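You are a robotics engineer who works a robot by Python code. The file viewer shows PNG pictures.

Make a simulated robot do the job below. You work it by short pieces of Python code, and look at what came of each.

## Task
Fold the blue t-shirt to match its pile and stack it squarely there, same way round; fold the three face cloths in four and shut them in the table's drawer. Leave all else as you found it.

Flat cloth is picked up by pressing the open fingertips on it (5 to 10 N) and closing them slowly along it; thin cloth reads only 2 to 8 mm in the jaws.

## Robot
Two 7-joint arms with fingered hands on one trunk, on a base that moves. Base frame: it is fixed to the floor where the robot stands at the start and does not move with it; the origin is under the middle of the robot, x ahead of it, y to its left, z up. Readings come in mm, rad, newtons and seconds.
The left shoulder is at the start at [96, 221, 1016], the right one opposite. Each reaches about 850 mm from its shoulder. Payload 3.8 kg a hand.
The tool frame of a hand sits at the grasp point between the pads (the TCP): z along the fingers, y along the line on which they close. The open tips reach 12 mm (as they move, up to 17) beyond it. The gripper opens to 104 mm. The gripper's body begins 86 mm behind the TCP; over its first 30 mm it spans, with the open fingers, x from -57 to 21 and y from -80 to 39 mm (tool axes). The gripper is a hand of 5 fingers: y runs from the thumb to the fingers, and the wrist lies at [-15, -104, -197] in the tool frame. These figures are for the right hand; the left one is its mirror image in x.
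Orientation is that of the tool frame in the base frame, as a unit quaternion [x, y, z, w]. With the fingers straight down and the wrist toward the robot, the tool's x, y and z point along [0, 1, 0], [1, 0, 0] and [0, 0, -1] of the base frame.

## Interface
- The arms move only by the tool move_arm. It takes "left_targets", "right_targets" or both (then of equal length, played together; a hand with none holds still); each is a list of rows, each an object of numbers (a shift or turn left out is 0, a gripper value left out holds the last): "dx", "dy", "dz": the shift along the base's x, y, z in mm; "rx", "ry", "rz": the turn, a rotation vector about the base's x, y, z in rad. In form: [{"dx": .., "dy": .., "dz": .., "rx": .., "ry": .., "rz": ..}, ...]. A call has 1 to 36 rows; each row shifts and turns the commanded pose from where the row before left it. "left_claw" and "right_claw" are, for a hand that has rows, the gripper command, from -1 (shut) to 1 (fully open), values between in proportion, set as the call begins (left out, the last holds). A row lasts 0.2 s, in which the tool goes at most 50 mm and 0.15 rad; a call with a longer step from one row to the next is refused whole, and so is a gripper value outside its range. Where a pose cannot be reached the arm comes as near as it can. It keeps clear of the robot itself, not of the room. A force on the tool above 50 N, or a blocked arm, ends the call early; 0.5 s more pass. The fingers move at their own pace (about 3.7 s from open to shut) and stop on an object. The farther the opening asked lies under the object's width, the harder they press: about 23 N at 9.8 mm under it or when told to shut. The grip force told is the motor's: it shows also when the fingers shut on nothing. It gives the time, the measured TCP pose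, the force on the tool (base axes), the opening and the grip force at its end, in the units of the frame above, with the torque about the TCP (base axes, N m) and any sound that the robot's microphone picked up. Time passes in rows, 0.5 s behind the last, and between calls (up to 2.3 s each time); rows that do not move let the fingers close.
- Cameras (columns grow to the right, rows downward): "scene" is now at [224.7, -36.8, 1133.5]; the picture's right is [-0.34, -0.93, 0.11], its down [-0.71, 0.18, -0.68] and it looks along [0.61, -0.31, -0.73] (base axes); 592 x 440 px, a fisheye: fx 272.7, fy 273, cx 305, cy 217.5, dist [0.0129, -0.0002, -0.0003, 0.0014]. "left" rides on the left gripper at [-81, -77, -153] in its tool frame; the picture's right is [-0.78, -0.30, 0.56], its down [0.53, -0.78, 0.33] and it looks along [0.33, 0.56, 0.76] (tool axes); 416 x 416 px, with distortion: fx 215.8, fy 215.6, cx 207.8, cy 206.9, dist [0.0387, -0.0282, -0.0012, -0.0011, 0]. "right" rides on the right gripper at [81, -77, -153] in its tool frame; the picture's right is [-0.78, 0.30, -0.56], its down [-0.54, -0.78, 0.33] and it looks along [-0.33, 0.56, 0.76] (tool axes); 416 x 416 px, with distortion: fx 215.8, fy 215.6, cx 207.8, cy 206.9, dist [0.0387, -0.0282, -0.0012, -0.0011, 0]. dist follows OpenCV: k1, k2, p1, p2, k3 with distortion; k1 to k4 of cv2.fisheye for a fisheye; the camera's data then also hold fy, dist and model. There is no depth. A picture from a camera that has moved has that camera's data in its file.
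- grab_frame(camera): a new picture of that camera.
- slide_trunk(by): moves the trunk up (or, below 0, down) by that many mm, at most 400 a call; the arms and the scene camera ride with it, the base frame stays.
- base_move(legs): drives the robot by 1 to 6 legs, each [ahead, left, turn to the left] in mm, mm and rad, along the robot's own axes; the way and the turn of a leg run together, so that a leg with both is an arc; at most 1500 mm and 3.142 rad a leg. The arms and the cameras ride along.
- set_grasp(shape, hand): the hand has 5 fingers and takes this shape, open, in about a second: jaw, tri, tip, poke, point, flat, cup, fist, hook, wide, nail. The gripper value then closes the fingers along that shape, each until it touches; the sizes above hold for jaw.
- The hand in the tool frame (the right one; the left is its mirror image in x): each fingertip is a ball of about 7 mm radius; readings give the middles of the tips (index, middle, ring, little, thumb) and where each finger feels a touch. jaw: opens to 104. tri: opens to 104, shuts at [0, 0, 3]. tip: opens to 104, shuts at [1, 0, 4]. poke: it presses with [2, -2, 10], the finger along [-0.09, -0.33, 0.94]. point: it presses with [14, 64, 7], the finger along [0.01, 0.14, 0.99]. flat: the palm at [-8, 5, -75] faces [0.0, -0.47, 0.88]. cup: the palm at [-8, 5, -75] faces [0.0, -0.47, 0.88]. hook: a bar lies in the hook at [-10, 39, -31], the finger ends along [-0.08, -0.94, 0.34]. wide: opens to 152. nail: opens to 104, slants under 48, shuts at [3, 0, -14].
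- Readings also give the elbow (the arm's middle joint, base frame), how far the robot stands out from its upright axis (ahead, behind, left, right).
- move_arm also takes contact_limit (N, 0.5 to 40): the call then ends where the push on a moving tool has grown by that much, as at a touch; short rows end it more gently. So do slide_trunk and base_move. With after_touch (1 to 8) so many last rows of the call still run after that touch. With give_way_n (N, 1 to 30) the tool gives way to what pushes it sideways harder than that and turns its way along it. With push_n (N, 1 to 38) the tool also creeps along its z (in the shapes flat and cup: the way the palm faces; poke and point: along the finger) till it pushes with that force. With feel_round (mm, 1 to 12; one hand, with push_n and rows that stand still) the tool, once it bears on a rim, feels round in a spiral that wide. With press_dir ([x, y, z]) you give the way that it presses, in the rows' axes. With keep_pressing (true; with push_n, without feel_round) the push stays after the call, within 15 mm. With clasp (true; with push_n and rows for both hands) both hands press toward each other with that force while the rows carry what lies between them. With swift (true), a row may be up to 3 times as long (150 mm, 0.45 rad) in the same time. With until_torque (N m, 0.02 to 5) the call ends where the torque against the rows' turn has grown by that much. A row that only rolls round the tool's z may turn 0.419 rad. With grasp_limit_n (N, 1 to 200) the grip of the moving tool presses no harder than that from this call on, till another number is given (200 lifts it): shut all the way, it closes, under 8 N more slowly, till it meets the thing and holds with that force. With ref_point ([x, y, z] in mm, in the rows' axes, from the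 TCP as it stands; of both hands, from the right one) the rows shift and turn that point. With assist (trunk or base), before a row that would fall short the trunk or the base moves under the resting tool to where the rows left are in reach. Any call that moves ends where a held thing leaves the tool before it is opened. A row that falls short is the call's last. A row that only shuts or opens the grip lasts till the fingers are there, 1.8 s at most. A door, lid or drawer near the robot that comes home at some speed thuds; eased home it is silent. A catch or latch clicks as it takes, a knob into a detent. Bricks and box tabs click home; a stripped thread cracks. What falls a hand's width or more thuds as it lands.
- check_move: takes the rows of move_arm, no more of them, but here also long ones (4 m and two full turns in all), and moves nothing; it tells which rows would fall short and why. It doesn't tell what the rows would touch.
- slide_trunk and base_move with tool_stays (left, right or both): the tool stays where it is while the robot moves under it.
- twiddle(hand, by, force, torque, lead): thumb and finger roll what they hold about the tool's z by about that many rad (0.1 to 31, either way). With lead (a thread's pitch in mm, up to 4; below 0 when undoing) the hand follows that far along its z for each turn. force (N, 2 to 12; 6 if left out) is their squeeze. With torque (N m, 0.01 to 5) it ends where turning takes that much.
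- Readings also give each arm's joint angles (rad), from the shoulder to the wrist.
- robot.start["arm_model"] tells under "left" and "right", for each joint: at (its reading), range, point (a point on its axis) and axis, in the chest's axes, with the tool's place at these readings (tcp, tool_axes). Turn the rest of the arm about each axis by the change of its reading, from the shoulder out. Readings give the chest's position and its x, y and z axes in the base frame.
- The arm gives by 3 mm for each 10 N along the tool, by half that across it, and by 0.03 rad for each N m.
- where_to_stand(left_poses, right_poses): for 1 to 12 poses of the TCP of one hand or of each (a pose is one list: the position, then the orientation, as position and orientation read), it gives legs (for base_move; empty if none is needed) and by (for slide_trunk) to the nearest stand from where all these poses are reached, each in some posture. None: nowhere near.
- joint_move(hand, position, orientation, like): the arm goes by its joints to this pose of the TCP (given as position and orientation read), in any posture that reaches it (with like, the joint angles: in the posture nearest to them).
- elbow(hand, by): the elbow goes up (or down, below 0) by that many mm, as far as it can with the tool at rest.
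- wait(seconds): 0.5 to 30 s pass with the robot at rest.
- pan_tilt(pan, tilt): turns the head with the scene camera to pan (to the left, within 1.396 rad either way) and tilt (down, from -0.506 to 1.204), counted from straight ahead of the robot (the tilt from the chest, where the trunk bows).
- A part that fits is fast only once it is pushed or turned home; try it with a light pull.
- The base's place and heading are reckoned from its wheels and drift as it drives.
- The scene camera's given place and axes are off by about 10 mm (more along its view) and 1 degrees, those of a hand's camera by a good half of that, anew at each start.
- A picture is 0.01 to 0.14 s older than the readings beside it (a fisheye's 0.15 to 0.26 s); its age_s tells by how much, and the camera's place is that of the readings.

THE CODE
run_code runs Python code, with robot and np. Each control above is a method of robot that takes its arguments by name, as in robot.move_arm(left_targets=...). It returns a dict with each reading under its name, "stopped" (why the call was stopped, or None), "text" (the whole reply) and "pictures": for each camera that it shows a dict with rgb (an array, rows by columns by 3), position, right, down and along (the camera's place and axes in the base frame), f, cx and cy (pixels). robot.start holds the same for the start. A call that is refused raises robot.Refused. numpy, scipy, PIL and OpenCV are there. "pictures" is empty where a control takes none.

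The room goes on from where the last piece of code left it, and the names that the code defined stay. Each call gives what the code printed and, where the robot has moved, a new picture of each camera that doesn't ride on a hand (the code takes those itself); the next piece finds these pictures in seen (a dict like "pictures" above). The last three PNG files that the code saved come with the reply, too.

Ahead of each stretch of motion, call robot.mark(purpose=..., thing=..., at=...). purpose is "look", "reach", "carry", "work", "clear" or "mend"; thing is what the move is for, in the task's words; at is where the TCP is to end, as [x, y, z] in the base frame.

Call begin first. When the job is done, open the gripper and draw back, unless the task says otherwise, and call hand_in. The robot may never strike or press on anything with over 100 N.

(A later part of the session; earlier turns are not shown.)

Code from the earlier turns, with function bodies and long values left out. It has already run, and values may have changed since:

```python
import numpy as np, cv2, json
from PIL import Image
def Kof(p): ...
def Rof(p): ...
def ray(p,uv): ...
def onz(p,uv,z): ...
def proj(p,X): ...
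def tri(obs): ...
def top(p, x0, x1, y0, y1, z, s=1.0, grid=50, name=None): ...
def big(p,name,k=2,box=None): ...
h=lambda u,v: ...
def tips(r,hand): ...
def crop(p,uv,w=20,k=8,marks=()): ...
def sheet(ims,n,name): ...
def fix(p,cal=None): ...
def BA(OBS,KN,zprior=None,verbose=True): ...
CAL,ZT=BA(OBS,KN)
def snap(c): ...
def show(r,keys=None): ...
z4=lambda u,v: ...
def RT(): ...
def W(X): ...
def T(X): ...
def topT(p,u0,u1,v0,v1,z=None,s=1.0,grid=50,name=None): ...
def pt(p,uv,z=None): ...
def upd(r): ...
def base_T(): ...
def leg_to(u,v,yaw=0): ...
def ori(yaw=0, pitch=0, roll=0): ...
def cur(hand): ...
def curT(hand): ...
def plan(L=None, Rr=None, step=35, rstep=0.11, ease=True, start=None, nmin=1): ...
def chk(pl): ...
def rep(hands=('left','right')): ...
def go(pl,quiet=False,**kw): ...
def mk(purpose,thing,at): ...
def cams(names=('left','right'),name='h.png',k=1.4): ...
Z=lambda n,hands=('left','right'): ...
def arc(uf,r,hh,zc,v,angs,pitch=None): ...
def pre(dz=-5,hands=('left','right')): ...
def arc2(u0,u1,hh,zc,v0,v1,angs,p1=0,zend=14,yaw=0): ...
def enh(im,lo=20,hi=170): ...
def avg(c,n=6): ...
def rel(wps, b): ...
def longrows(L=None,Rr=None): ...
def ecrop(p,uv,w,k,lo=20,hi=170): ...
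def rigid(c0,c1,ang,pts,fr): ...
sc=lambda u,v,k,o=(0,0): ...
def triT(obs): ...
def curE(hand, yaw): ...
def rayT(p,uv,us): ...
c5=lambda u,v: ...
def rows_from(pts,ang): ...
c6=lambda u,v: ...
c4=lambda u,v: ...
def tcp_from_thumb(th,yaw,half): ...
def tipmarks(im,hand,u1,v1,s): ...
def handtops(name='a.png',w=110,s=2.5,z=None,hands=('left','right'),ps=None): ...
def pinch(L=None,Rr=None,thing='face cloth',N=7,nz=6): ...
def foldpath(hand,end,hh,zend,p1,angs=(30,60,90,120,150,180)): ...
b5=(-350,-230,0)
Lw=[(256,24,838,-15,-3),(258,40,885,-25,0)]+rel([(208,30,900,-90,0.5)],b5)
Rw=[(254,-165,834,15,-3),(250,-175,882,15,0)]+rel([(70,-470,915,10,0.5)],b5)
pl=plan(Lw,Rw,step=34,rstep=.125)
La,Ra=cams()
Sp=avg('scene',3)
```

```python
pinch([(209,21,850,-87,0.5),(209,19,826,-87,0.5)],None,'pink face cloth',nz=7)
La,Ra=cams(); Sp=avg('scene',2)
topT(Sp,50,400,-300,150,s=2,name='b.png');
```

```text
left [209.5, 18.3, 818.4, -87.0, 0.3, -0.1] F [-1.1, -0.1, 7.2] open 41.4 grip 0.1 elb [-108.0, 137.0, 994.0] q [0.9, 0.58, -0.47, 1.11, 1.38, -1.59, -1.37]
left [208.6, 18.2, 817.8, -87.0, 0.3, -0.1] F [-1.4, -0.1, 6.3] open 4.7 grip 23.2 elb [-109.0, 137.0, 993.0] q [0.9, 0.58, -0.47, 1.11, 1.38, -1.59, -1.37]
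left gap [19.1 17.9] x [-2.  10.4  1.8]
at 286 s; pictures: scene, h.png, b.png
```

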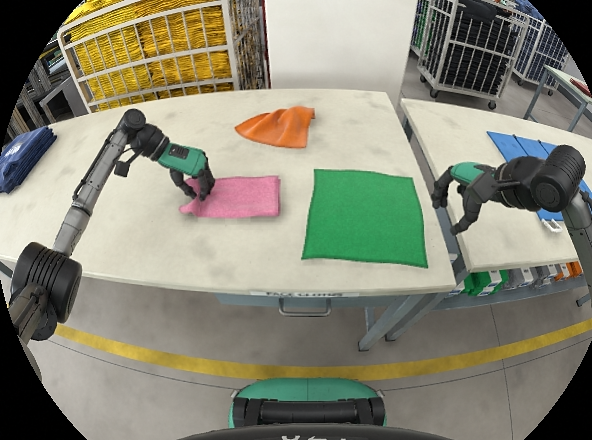

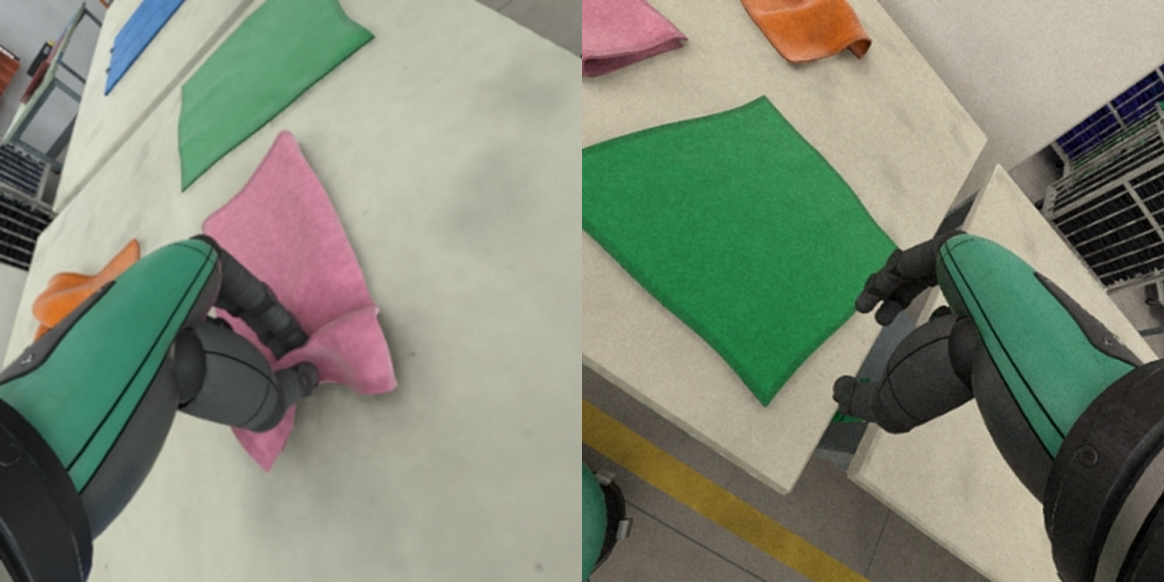

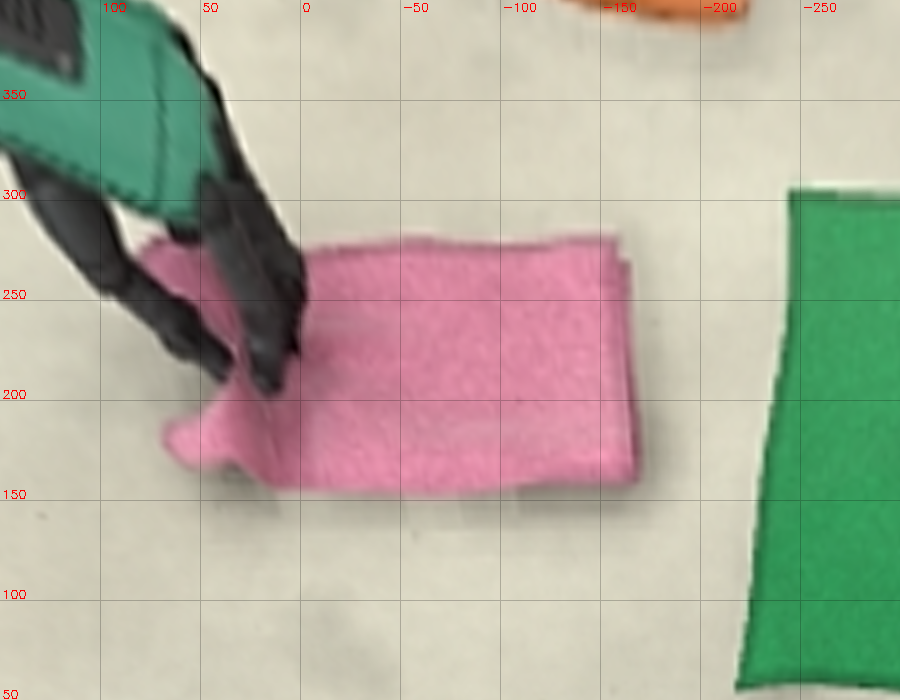

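```python
pl=plan(foldpath('left',(214,-109,-88),58,26,-15),None,step=16,start=pre(hands=['left'])); chk(pl)
mk('work','pink face cloth',(214,-109,843))
go(pl)
La,Ra=cams(); Sp=avg('scene',2)
topT(Sp,50,400,-300,150,s=2,name='b.png');
```

```text
every row is in reach
left [214.6, -109.1, 845.0, -87.7, -15.0, -0.0] F [0.4, -0.7, -0.7] open 0.0 grip 23.1 elb [-68.0, 75.0, 1003.0] q [1.04, 0.36, -0.71, 1.23, 1.11, -1.61, -1.0]
at 290 s; pictures: scene, h.png, b.png
```

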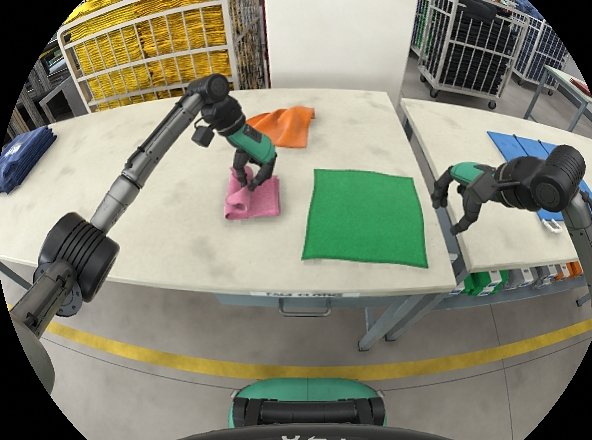

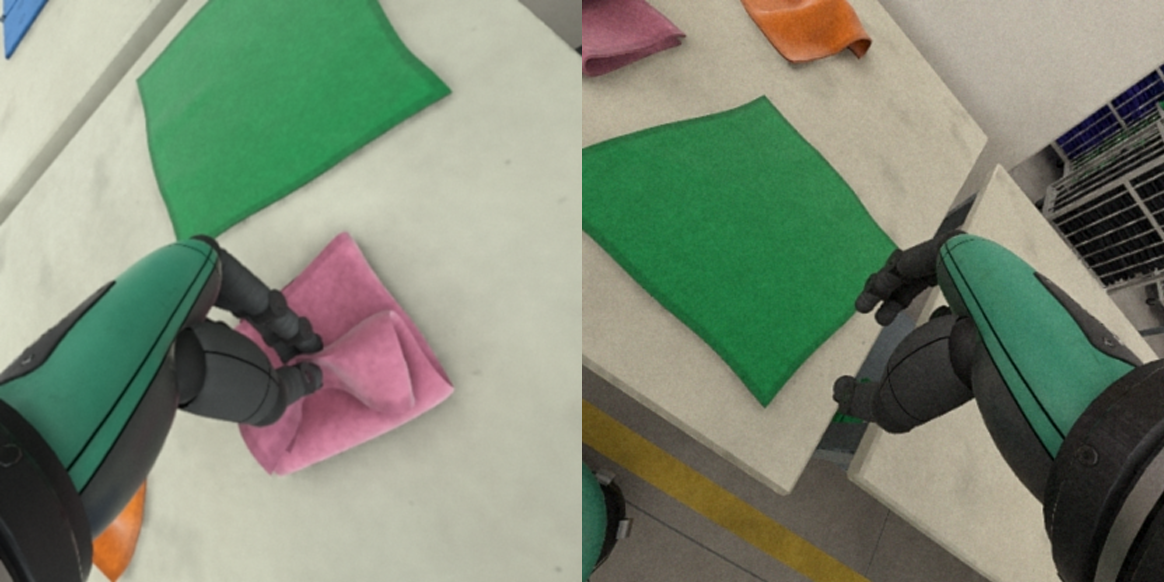

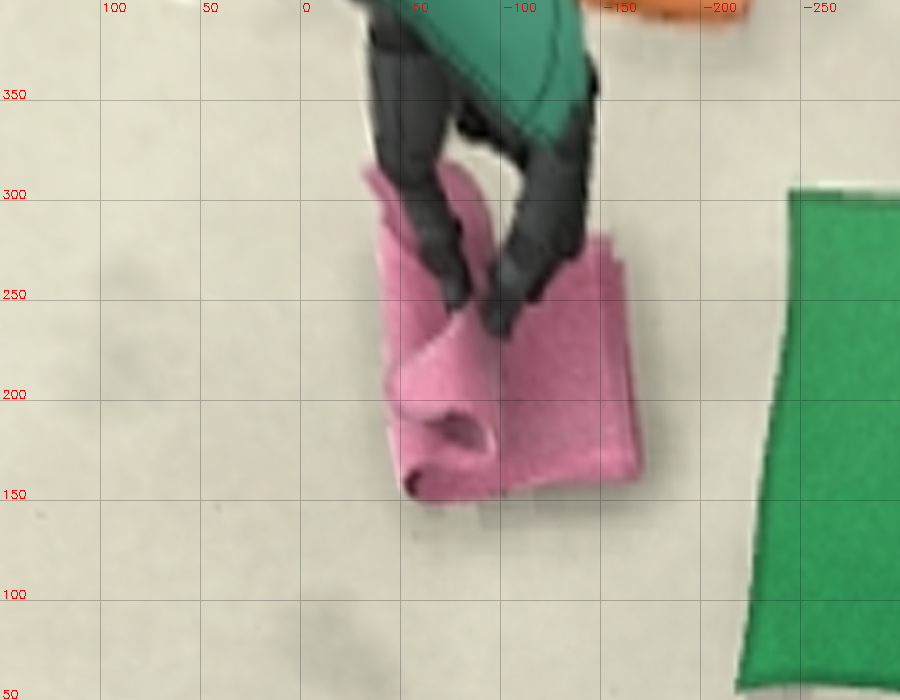

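```python
mk('clear','pink face cloth',(215,-135,842))
pl=plan([(215,-135,842,-88,-6)],None,nmin=7,ease=False)
go(pl,left_claw=-0.05)
La,Ra=cams(); Sp=avg('scene',2)
topT(Sp,50,400,-300,150,s=2,name='b.png');
```

```text
left [214.7, -135.4, 842.7, -88.2, -6.1, 0.0] F [0.2, -0.3, -0.5] open 49.7 grip 0.0 elb [-73.0, 70.0, 992.0] q [1.0, 0.34, -0.65, 1.23, 1.18, -1.55, -1.04]
at 292 s; pictures: scene, h.png, b.png
```

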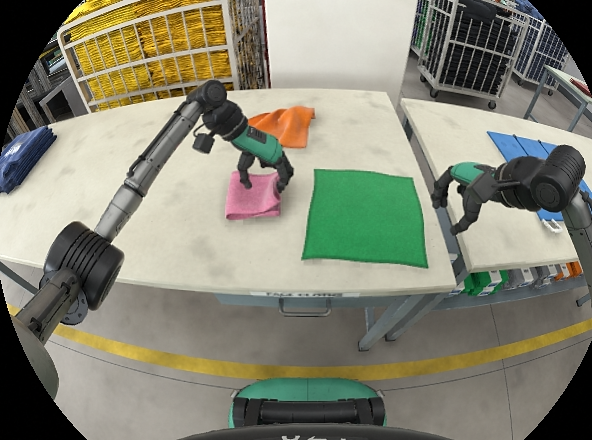

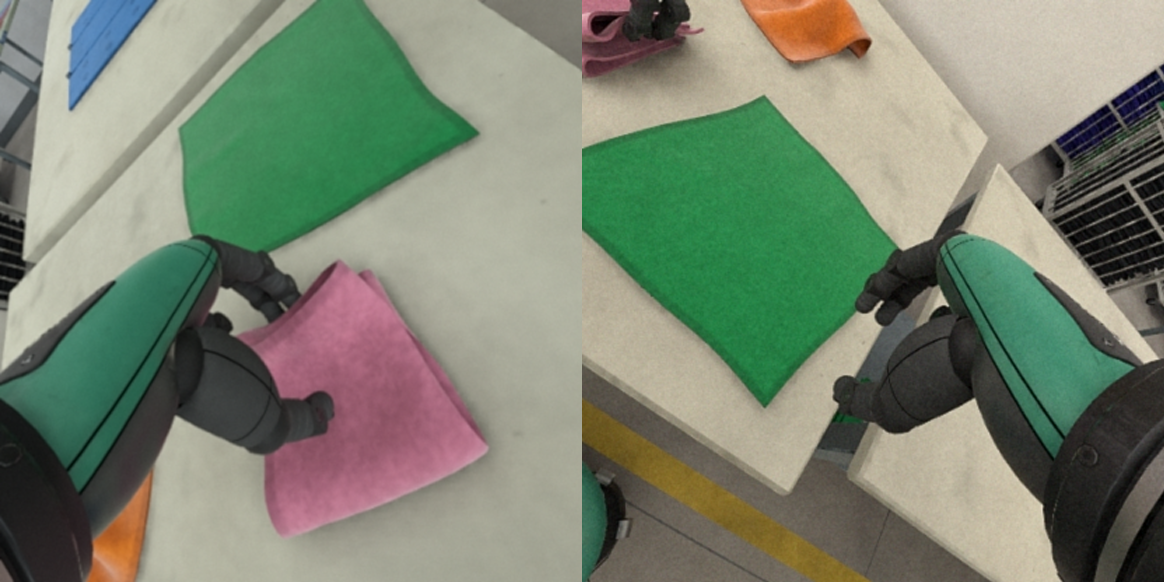

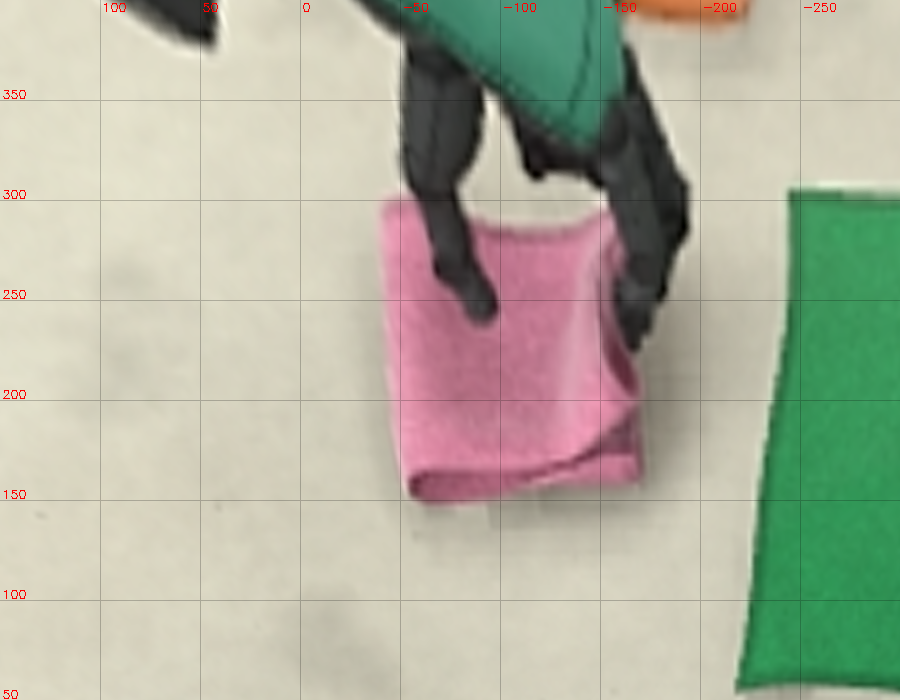

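```python
gl=tcp_from_thumb((61,-237),-21,25); gr=tcp_from_thumb((41,-445),9,25)
pl=plan([(216,-156,848,-88,-4),(205,-178,895,-78,0),(110,-235,880,-35,0.5),(*gl,842,-21,0.5)],
        [(70,-466,912,10,0.5),(69,-460,900,10,0.5),(67,-448,868,9,0.5),(*gr,838,9,0.5)],step=28,rstep=.12); chk(pl)
mk('reach','green face cloth',(*gl,842))
go(pl,left_claw=-0.31,right_claw=-0.31)
La,Ra=cams(); Sp=avg('scene',2)
handtops(ps=(La,Ra))
topT(Sp,0,400,-520,0,z=ZT+15,s=2,name='b.png');
```

```text
every row is in reach
left [83.9, -246.2, 842.1, -21.4, 0.9, -0.1] F [-0.0, -0.4, 0.0] open 37.0 grip 0.0 elb [-174.0, 59.0, 902.0] q [0.53, 0.32, -0.83, 2.09, 0.19, -1.53, 0.58]
right [65.7, -440.7, 838.0, 9.0, 0.5, 0.2] F [0.3, 0.1, -0.4] open 36.9 grip 0.1 elb [-290.0, -668.0, 955.0] q [0.04, 0.84, -0.22, 2.36, 0.49, -1.32, 0.56]
at 295 s; pictures: scene, h.png, a.png, b.png
```

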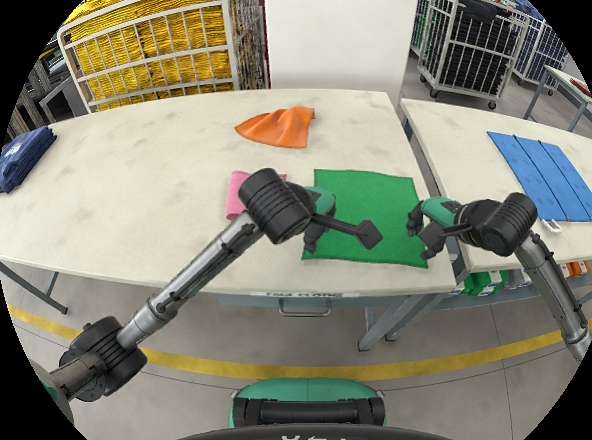

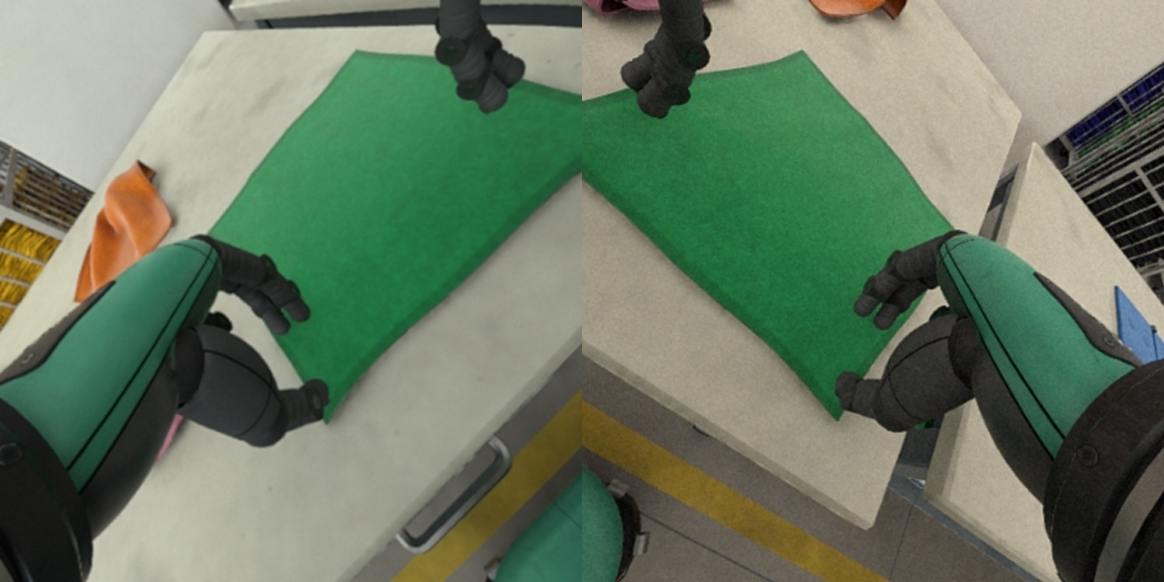

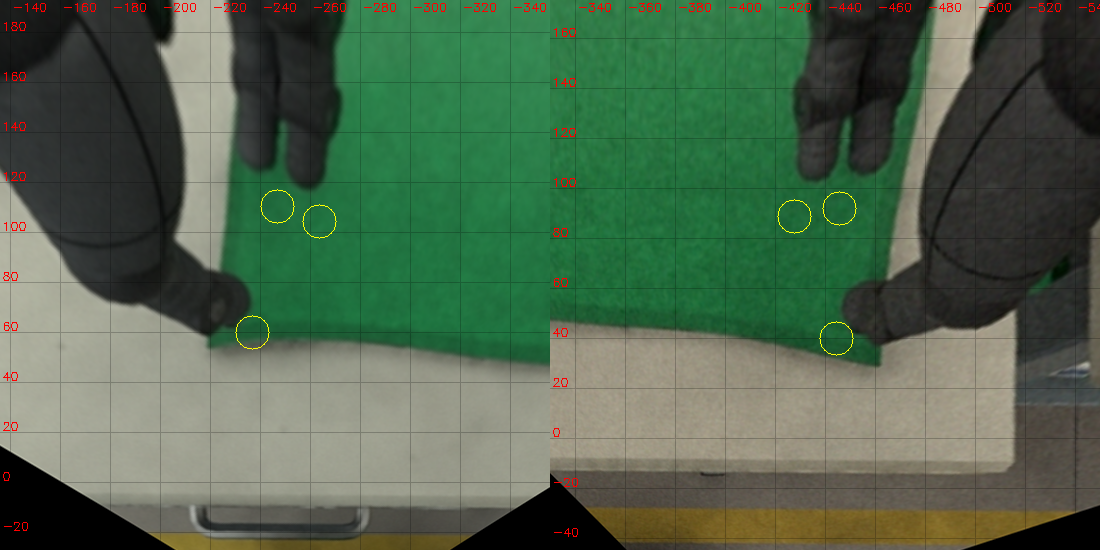

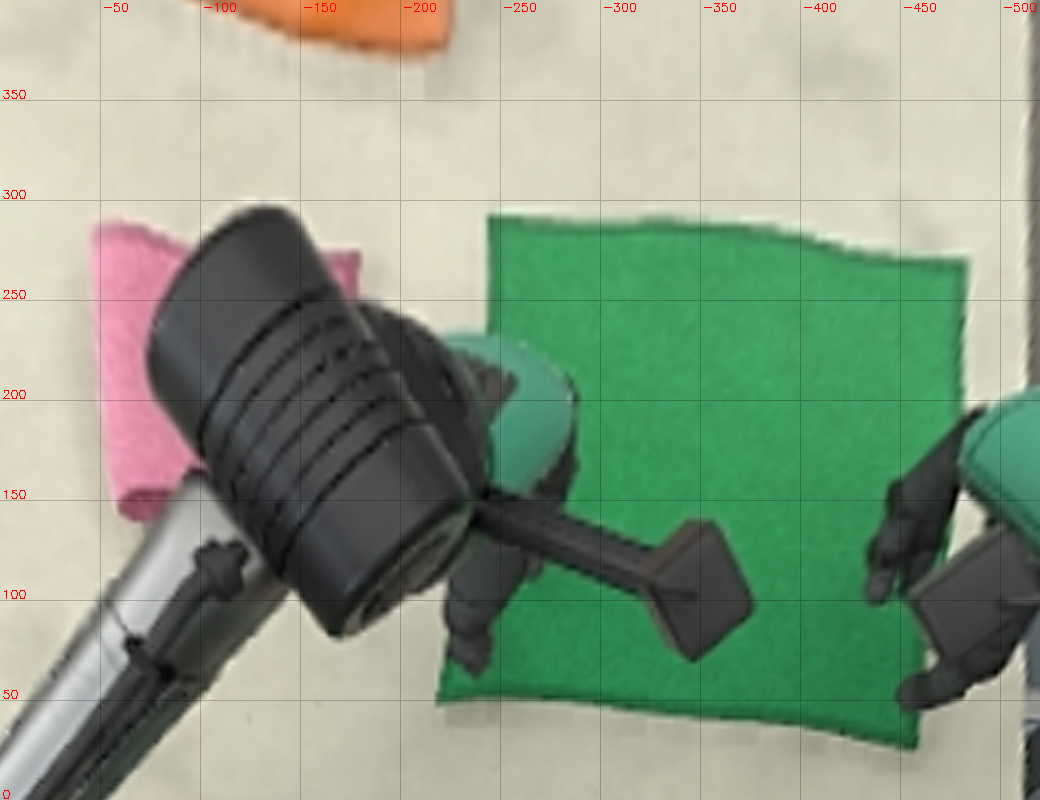

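```python
pinch([(86,-246,821,-21,0.5)],[(65,-441,816,9,0.5)],'green face cloth',nz=5)
La,Ra=cams(); Sp=avg('scene',2)
topT(Sp,0,400,-520,0,s=2,name='b.png');
```

```text
left [86.5, -246.0, 815.4, -20.6, 0.7, 0.0] F [0.8, 0.4, 8.6] open 35.0 grip 0.0 elb [-182.0, 60.0, 899.0] q [0.5, 0.32, -0.84, 2.04, 0.15, -1.46, 0.59]
right [65.0, -441.6, 812.3, 9.0, 0.6, 0.0] F [-0.5, -1.3, 9.3] open 34.6 grip 0.1 elb [-299.0, -664.0, 952.0] q [-0.0, 0.83, -0.24, 2.32, 0.44, -1.24, 0.56]
left [85.7, -248.1, 815.9, -20.8, 0.7, 0.0] F [-0.3, -4.0, 6.7] open 0.0 grip 22.7 elb [-182.0, 59.0, 898.0] q [0.5, 0.32, -0.85, 2.04, 0.15, -1.46, 0.59]
right [64.6, -440.7, 812.8, 9.0, 0.8, 0.2] F [-0.4, 2.6, 7.4] open 0.0 grip 22.9 elb [-299.0, -664.0, 952.0] q [-0.0, 0.83, -0.24, 2.32, 0.44, -1.24, 0.56]
left gap [ 9.4 12.1] x [-9.6  9.9  0.6]
right gap [14.3 16.1] x [11.1 -7.1  2.3]
at 300 s; pictures: scene, h.png, b.png
```

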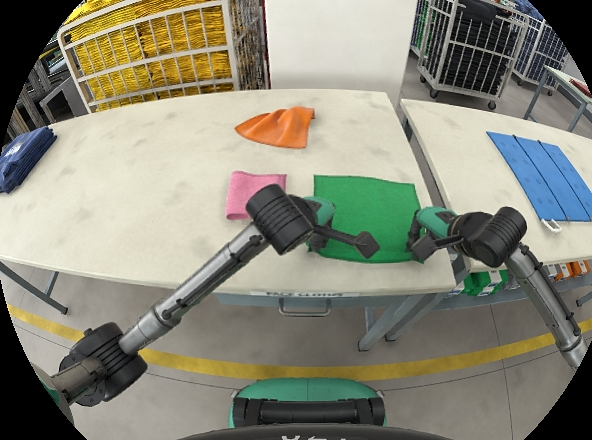

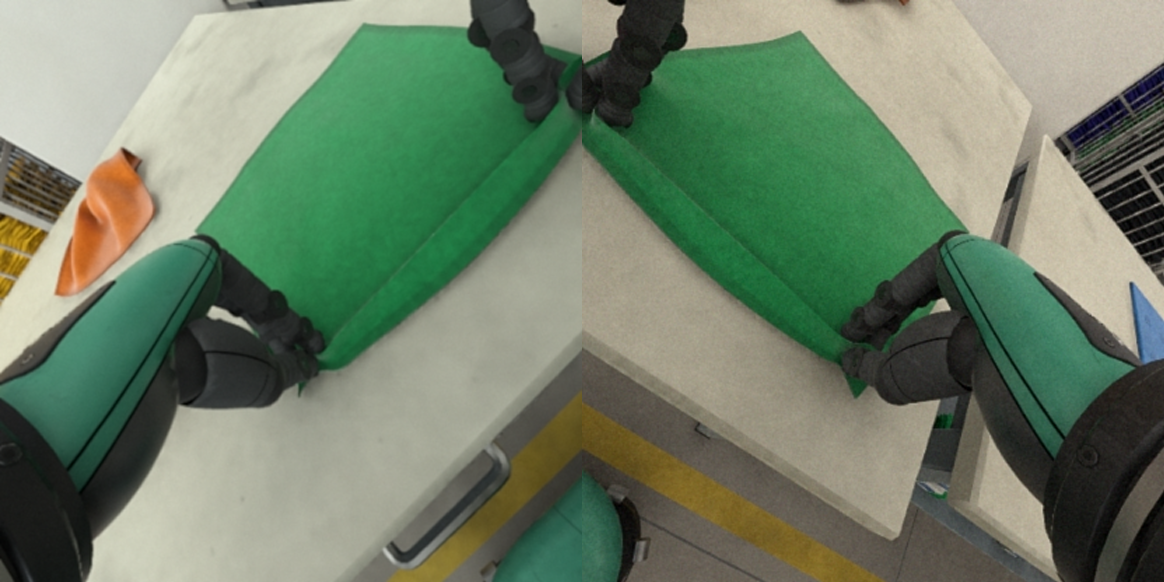

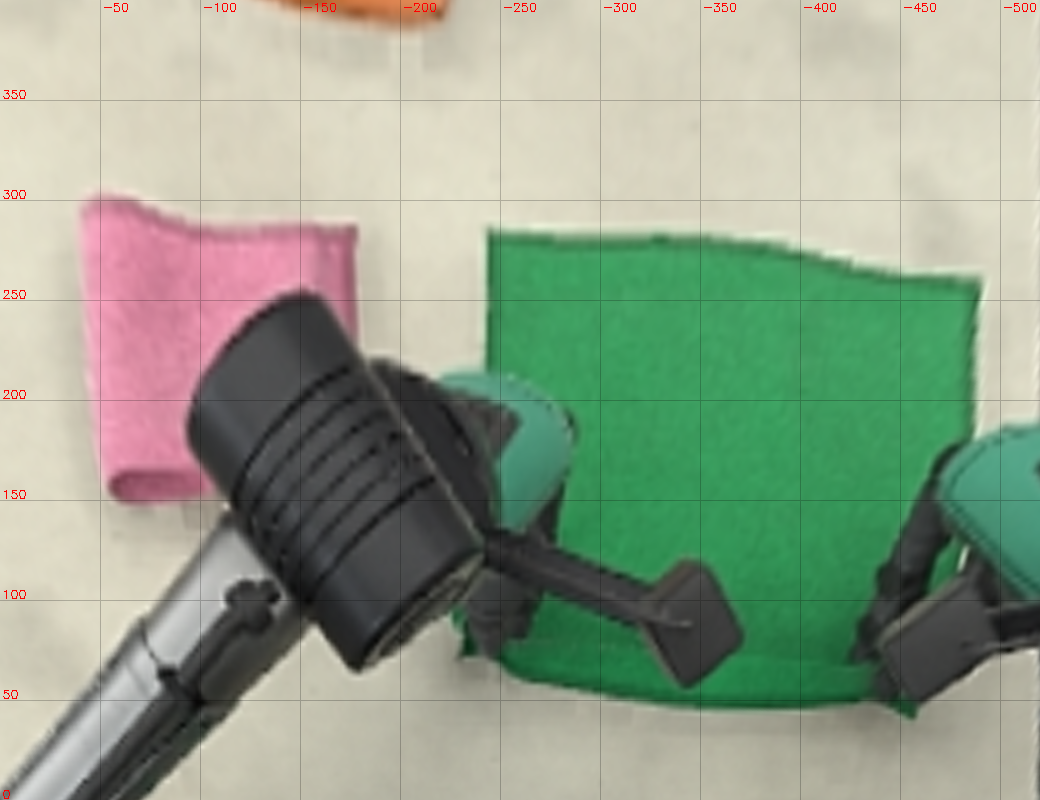

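```python
pl=plan(foldpath('left',(230,-267),58,17,-12),foldpath('right',(211,-460),58,17,-12),step=18,start=pre()); chk(pl)
mk('work','green face cloth',(230,-267,833))
go(pl)
mk('clear','green face cloth',(254,-270,834))
pl=plan([(254,-270,834,-21,-5)],[(235,-461,830,9,-5)],nmin=7,ease=False)
go(pl,left_claw=-0.2,right_claw=-0.2)
La,Ra=cams(); Sp=avg('scene',2)
topT(Sp,0,400,-520,0,s=2,name='b.png');
```

```text
every row is in reach
left [230.4, -265.8, 834.4, -21.0, -12.4, 0.1] F [-0.3, -2.8, 0.3] open 0.0 grip 23.2 elb [-60.0, -12.0, 992.0] q [1.04, 0.08, -0.88, 1.23, 0.54, -1.42, 0.43]
right [211.0, -459.2, 830.8, 9.0, -12.1, -0.1] F [1.2, 2.3, -0.6] open 0.0 grip 23.5 elb [-142.0, -602.0, 960.0] q [0.71, 0.58, -0.47, 1.63, 0.64, -1.48, 0.28]
left [254.5, -269.0, 832.9, -20.8, -5.2, 0.1] F [0.1, -0.2, -0.6] open 42.5 grip 0.0 elb [-63.0, -8.0, 988.0] q [1.02, 0.09, -0.88, 1.24, 0.48, -1.29, 0.43]
right [235.0, -462.0, 829.7, 9.0, -5.2, -0.2] F [0.5, -0.2, -0.5] open 43.7 grip 0.0 elb [-147.0, -603.0, 956.0] q [0.68, 0.58, -0.45, 1.62, 0.6, -1.35, 0.26]
at 305 s; pictures: scene, h.png, b.png
```

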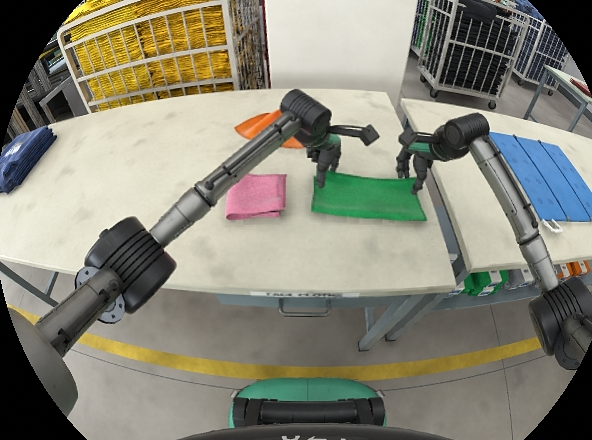

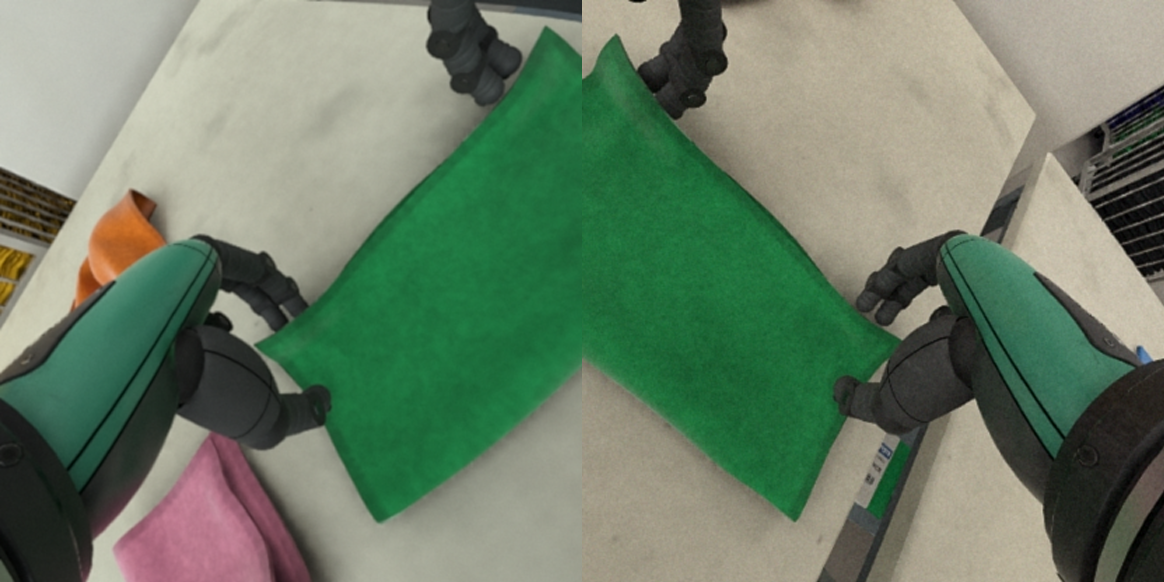

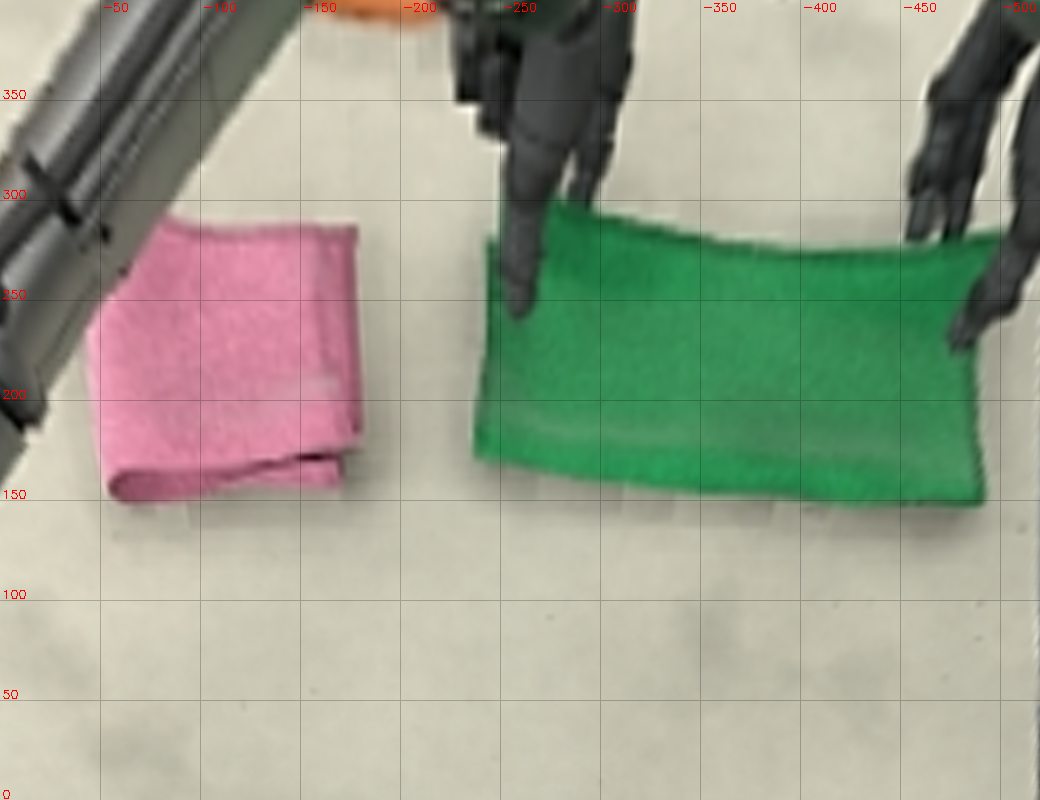

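```python
pl=plan([(272,-273,838,-21,-3),(278,-262,885,-21,0),(310,-120,930,-15,8),(330,-20,940,-10,15)],
        [(252,-463,834,9,-3),(252,-465,880,18,0),(222,-466,885,58,0.5),(203,-462,862,85,0.5)],step=34,rstep=.125); chk(pl)
mk('reach','green face cloth',(203,-462,862))
go(pl)
La,Ra=cams(); Sp=avg('scene',3); Lor3=avg('left',4); Sor3=Sp
topT(Sp,0,400,-520,0,z=ZT+6,s=2,name='b.png')
im=topT(Ra,100,330,-540,-210,z=ZT+6,s=3,grid=20); tipmarks(im,'right',330,-210,3); Image.fromarray(im).save('a.png')
```

```text
every row is in reach
left [330.0, -20.4, 940.7, -10.2, 15.2, -0.2] F [0.4, -0.3, -0.4] open 42.5 grip 0.1 elb [-107.0, 137.0, 996.0] q [0.92, 0.58, -0.54, 1.53, 0.61, -1.08, 0.29]
right [203.3, -462.3, 862.8, 85.0, 0.5, -0.2] F [0.3, -0.0, -0.6] open 43.7 grip 0.0 elb [-112.0, -610.0, 995.0] q [0.89, 0.61, -0.44, 1.29, 1.39, -1.61, -1.19]
at 309 s; pictures: scene, h.png, b.png, a.png
```

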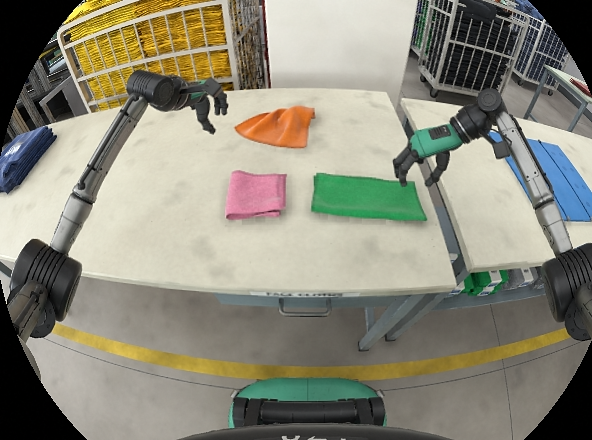

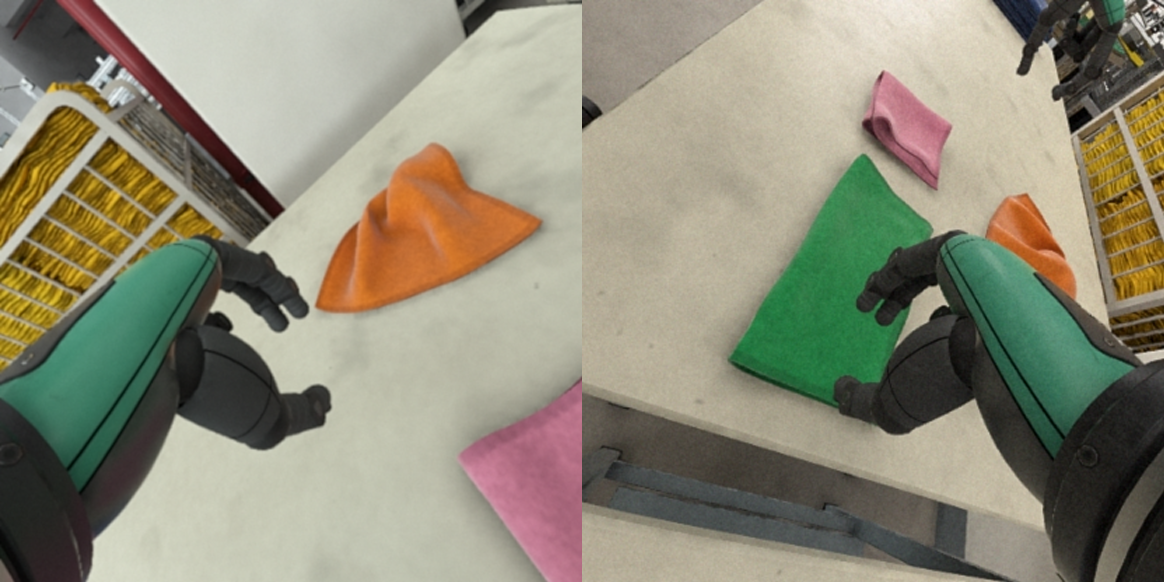

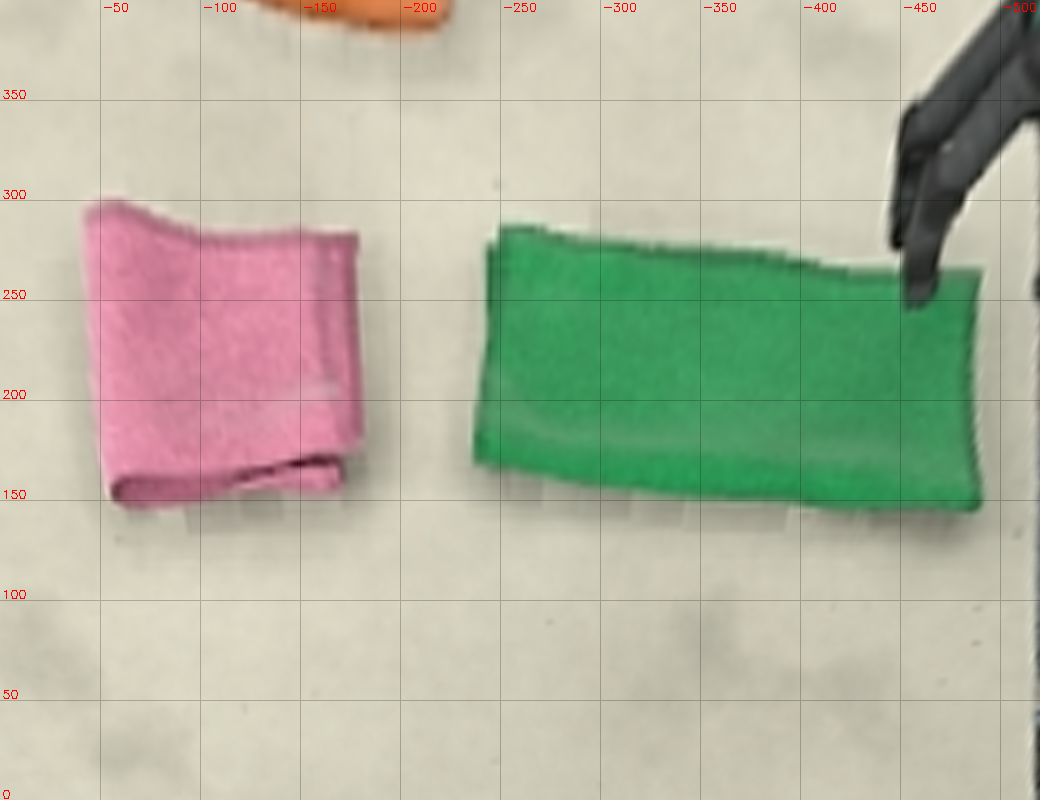

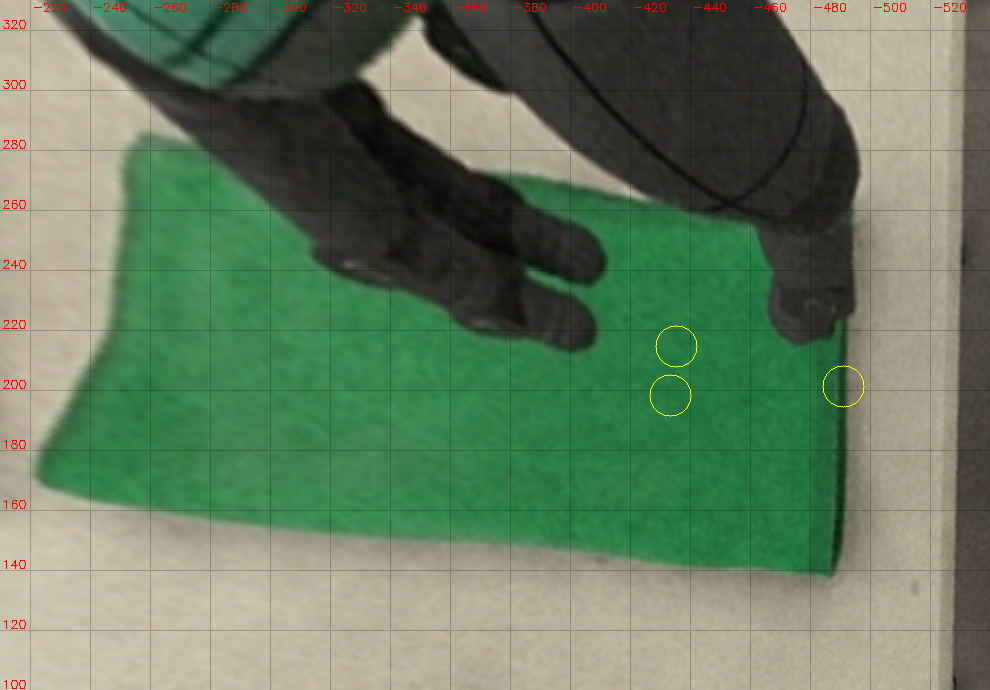

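```python
pinch(None,[(203,-456,840,86,0.5),(203,-455,821,86,0.5)],'green face cloth',nz=6)
La,Ra=cams(); Sp=avg('scene',2)
topT(Sp,0,400,-520,0,z=ZT+6,s=2,name='b.png');
```

```text
right [202.8, -454.4, 811.3, 85.7, 0.4, -0.1] F [-0.3, 0.1, 6.9] open 37.6 grip 0.6 elb [-116.0, -600.0, 981.0] q [0.84, 0.57, -0.47, 1.22, 1.36, -1.54, -1.28]
right [202.9, -454.4, 810.0, 85.7, 0.6, -0.2] F [0.7, 0.7, 7.5] open 16.1 grip 23.2 elb [-116.0, -600.0, 980.0] q [0.84, 0.57, -0.47, 1.22, 1.36, -1.54, -1.29]
right gap [17.5 14.8] x [ 7.9 -8.3  2.6]
at 313 s; pictures: scene, h.png, b.png
```

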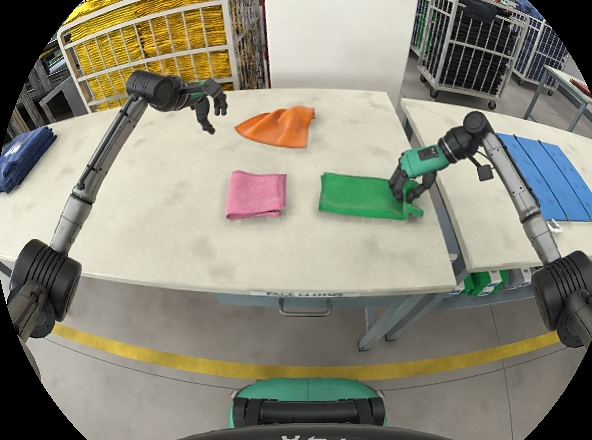

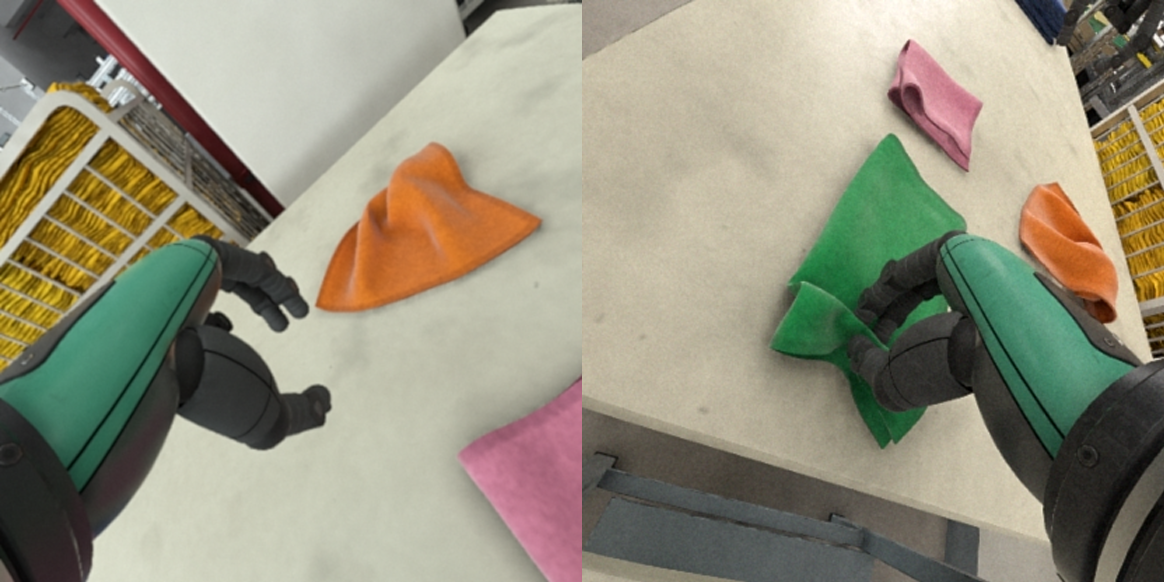

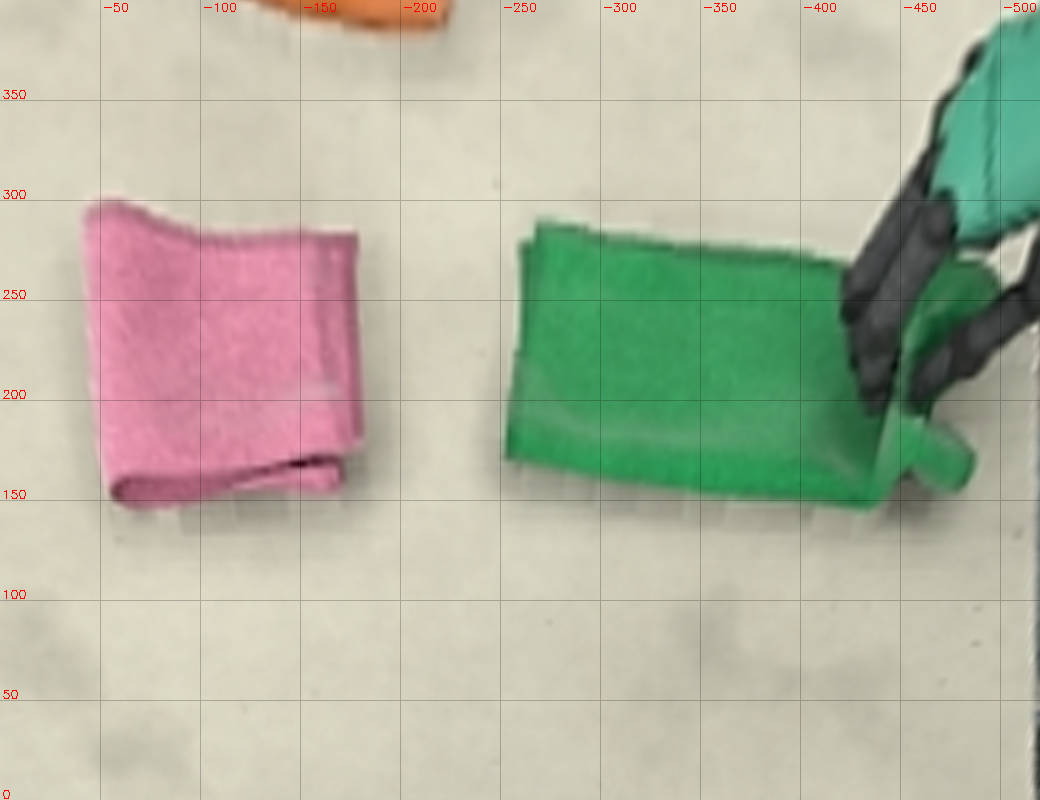

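```python
pl=plan(None,foldpath('right',(214,-327,86),58,28,-15),step=16,start=pre(hands=['right'])); chk(pl)
mk('work','green face cloth',(214,-327,838))
go(pl)
mk('clear','green face cloth',(216,-302,836))
go(plan(None,[(216,-302,836,86,-6)],nmin=7,ease=False),right_claw=-0.05)
La,Ra=cams(); Sp=avg('scene',2)
topT(Sp,0,400,-520,0,z=ZT+10,s=2,name='b.png');
```

```text
every row is in reach
right [213.8, -327.0, 839.1, 86.2, -14.8, 0.3] F [0.2, 0.1, 0.2] open 8.2 grip 23.6 elb [-63.0, -525.0, 1000.0] q [1.04, 0.32, -0.73, 1.22, 1.08, -1.59, -0.93]
right [215.7, -301.8, 836.3, 86.2, -6.1, 0.2] F [0.3, -0.0, -0.3] open 49.7 grip 0.1 elb [-69.0, -521.0, 989.0] q [1.0, 0.3, -0.67, 1.22, 1.15, -1.51, -0.97]
at 318 s; pictures: scene, h.png, b.png
```

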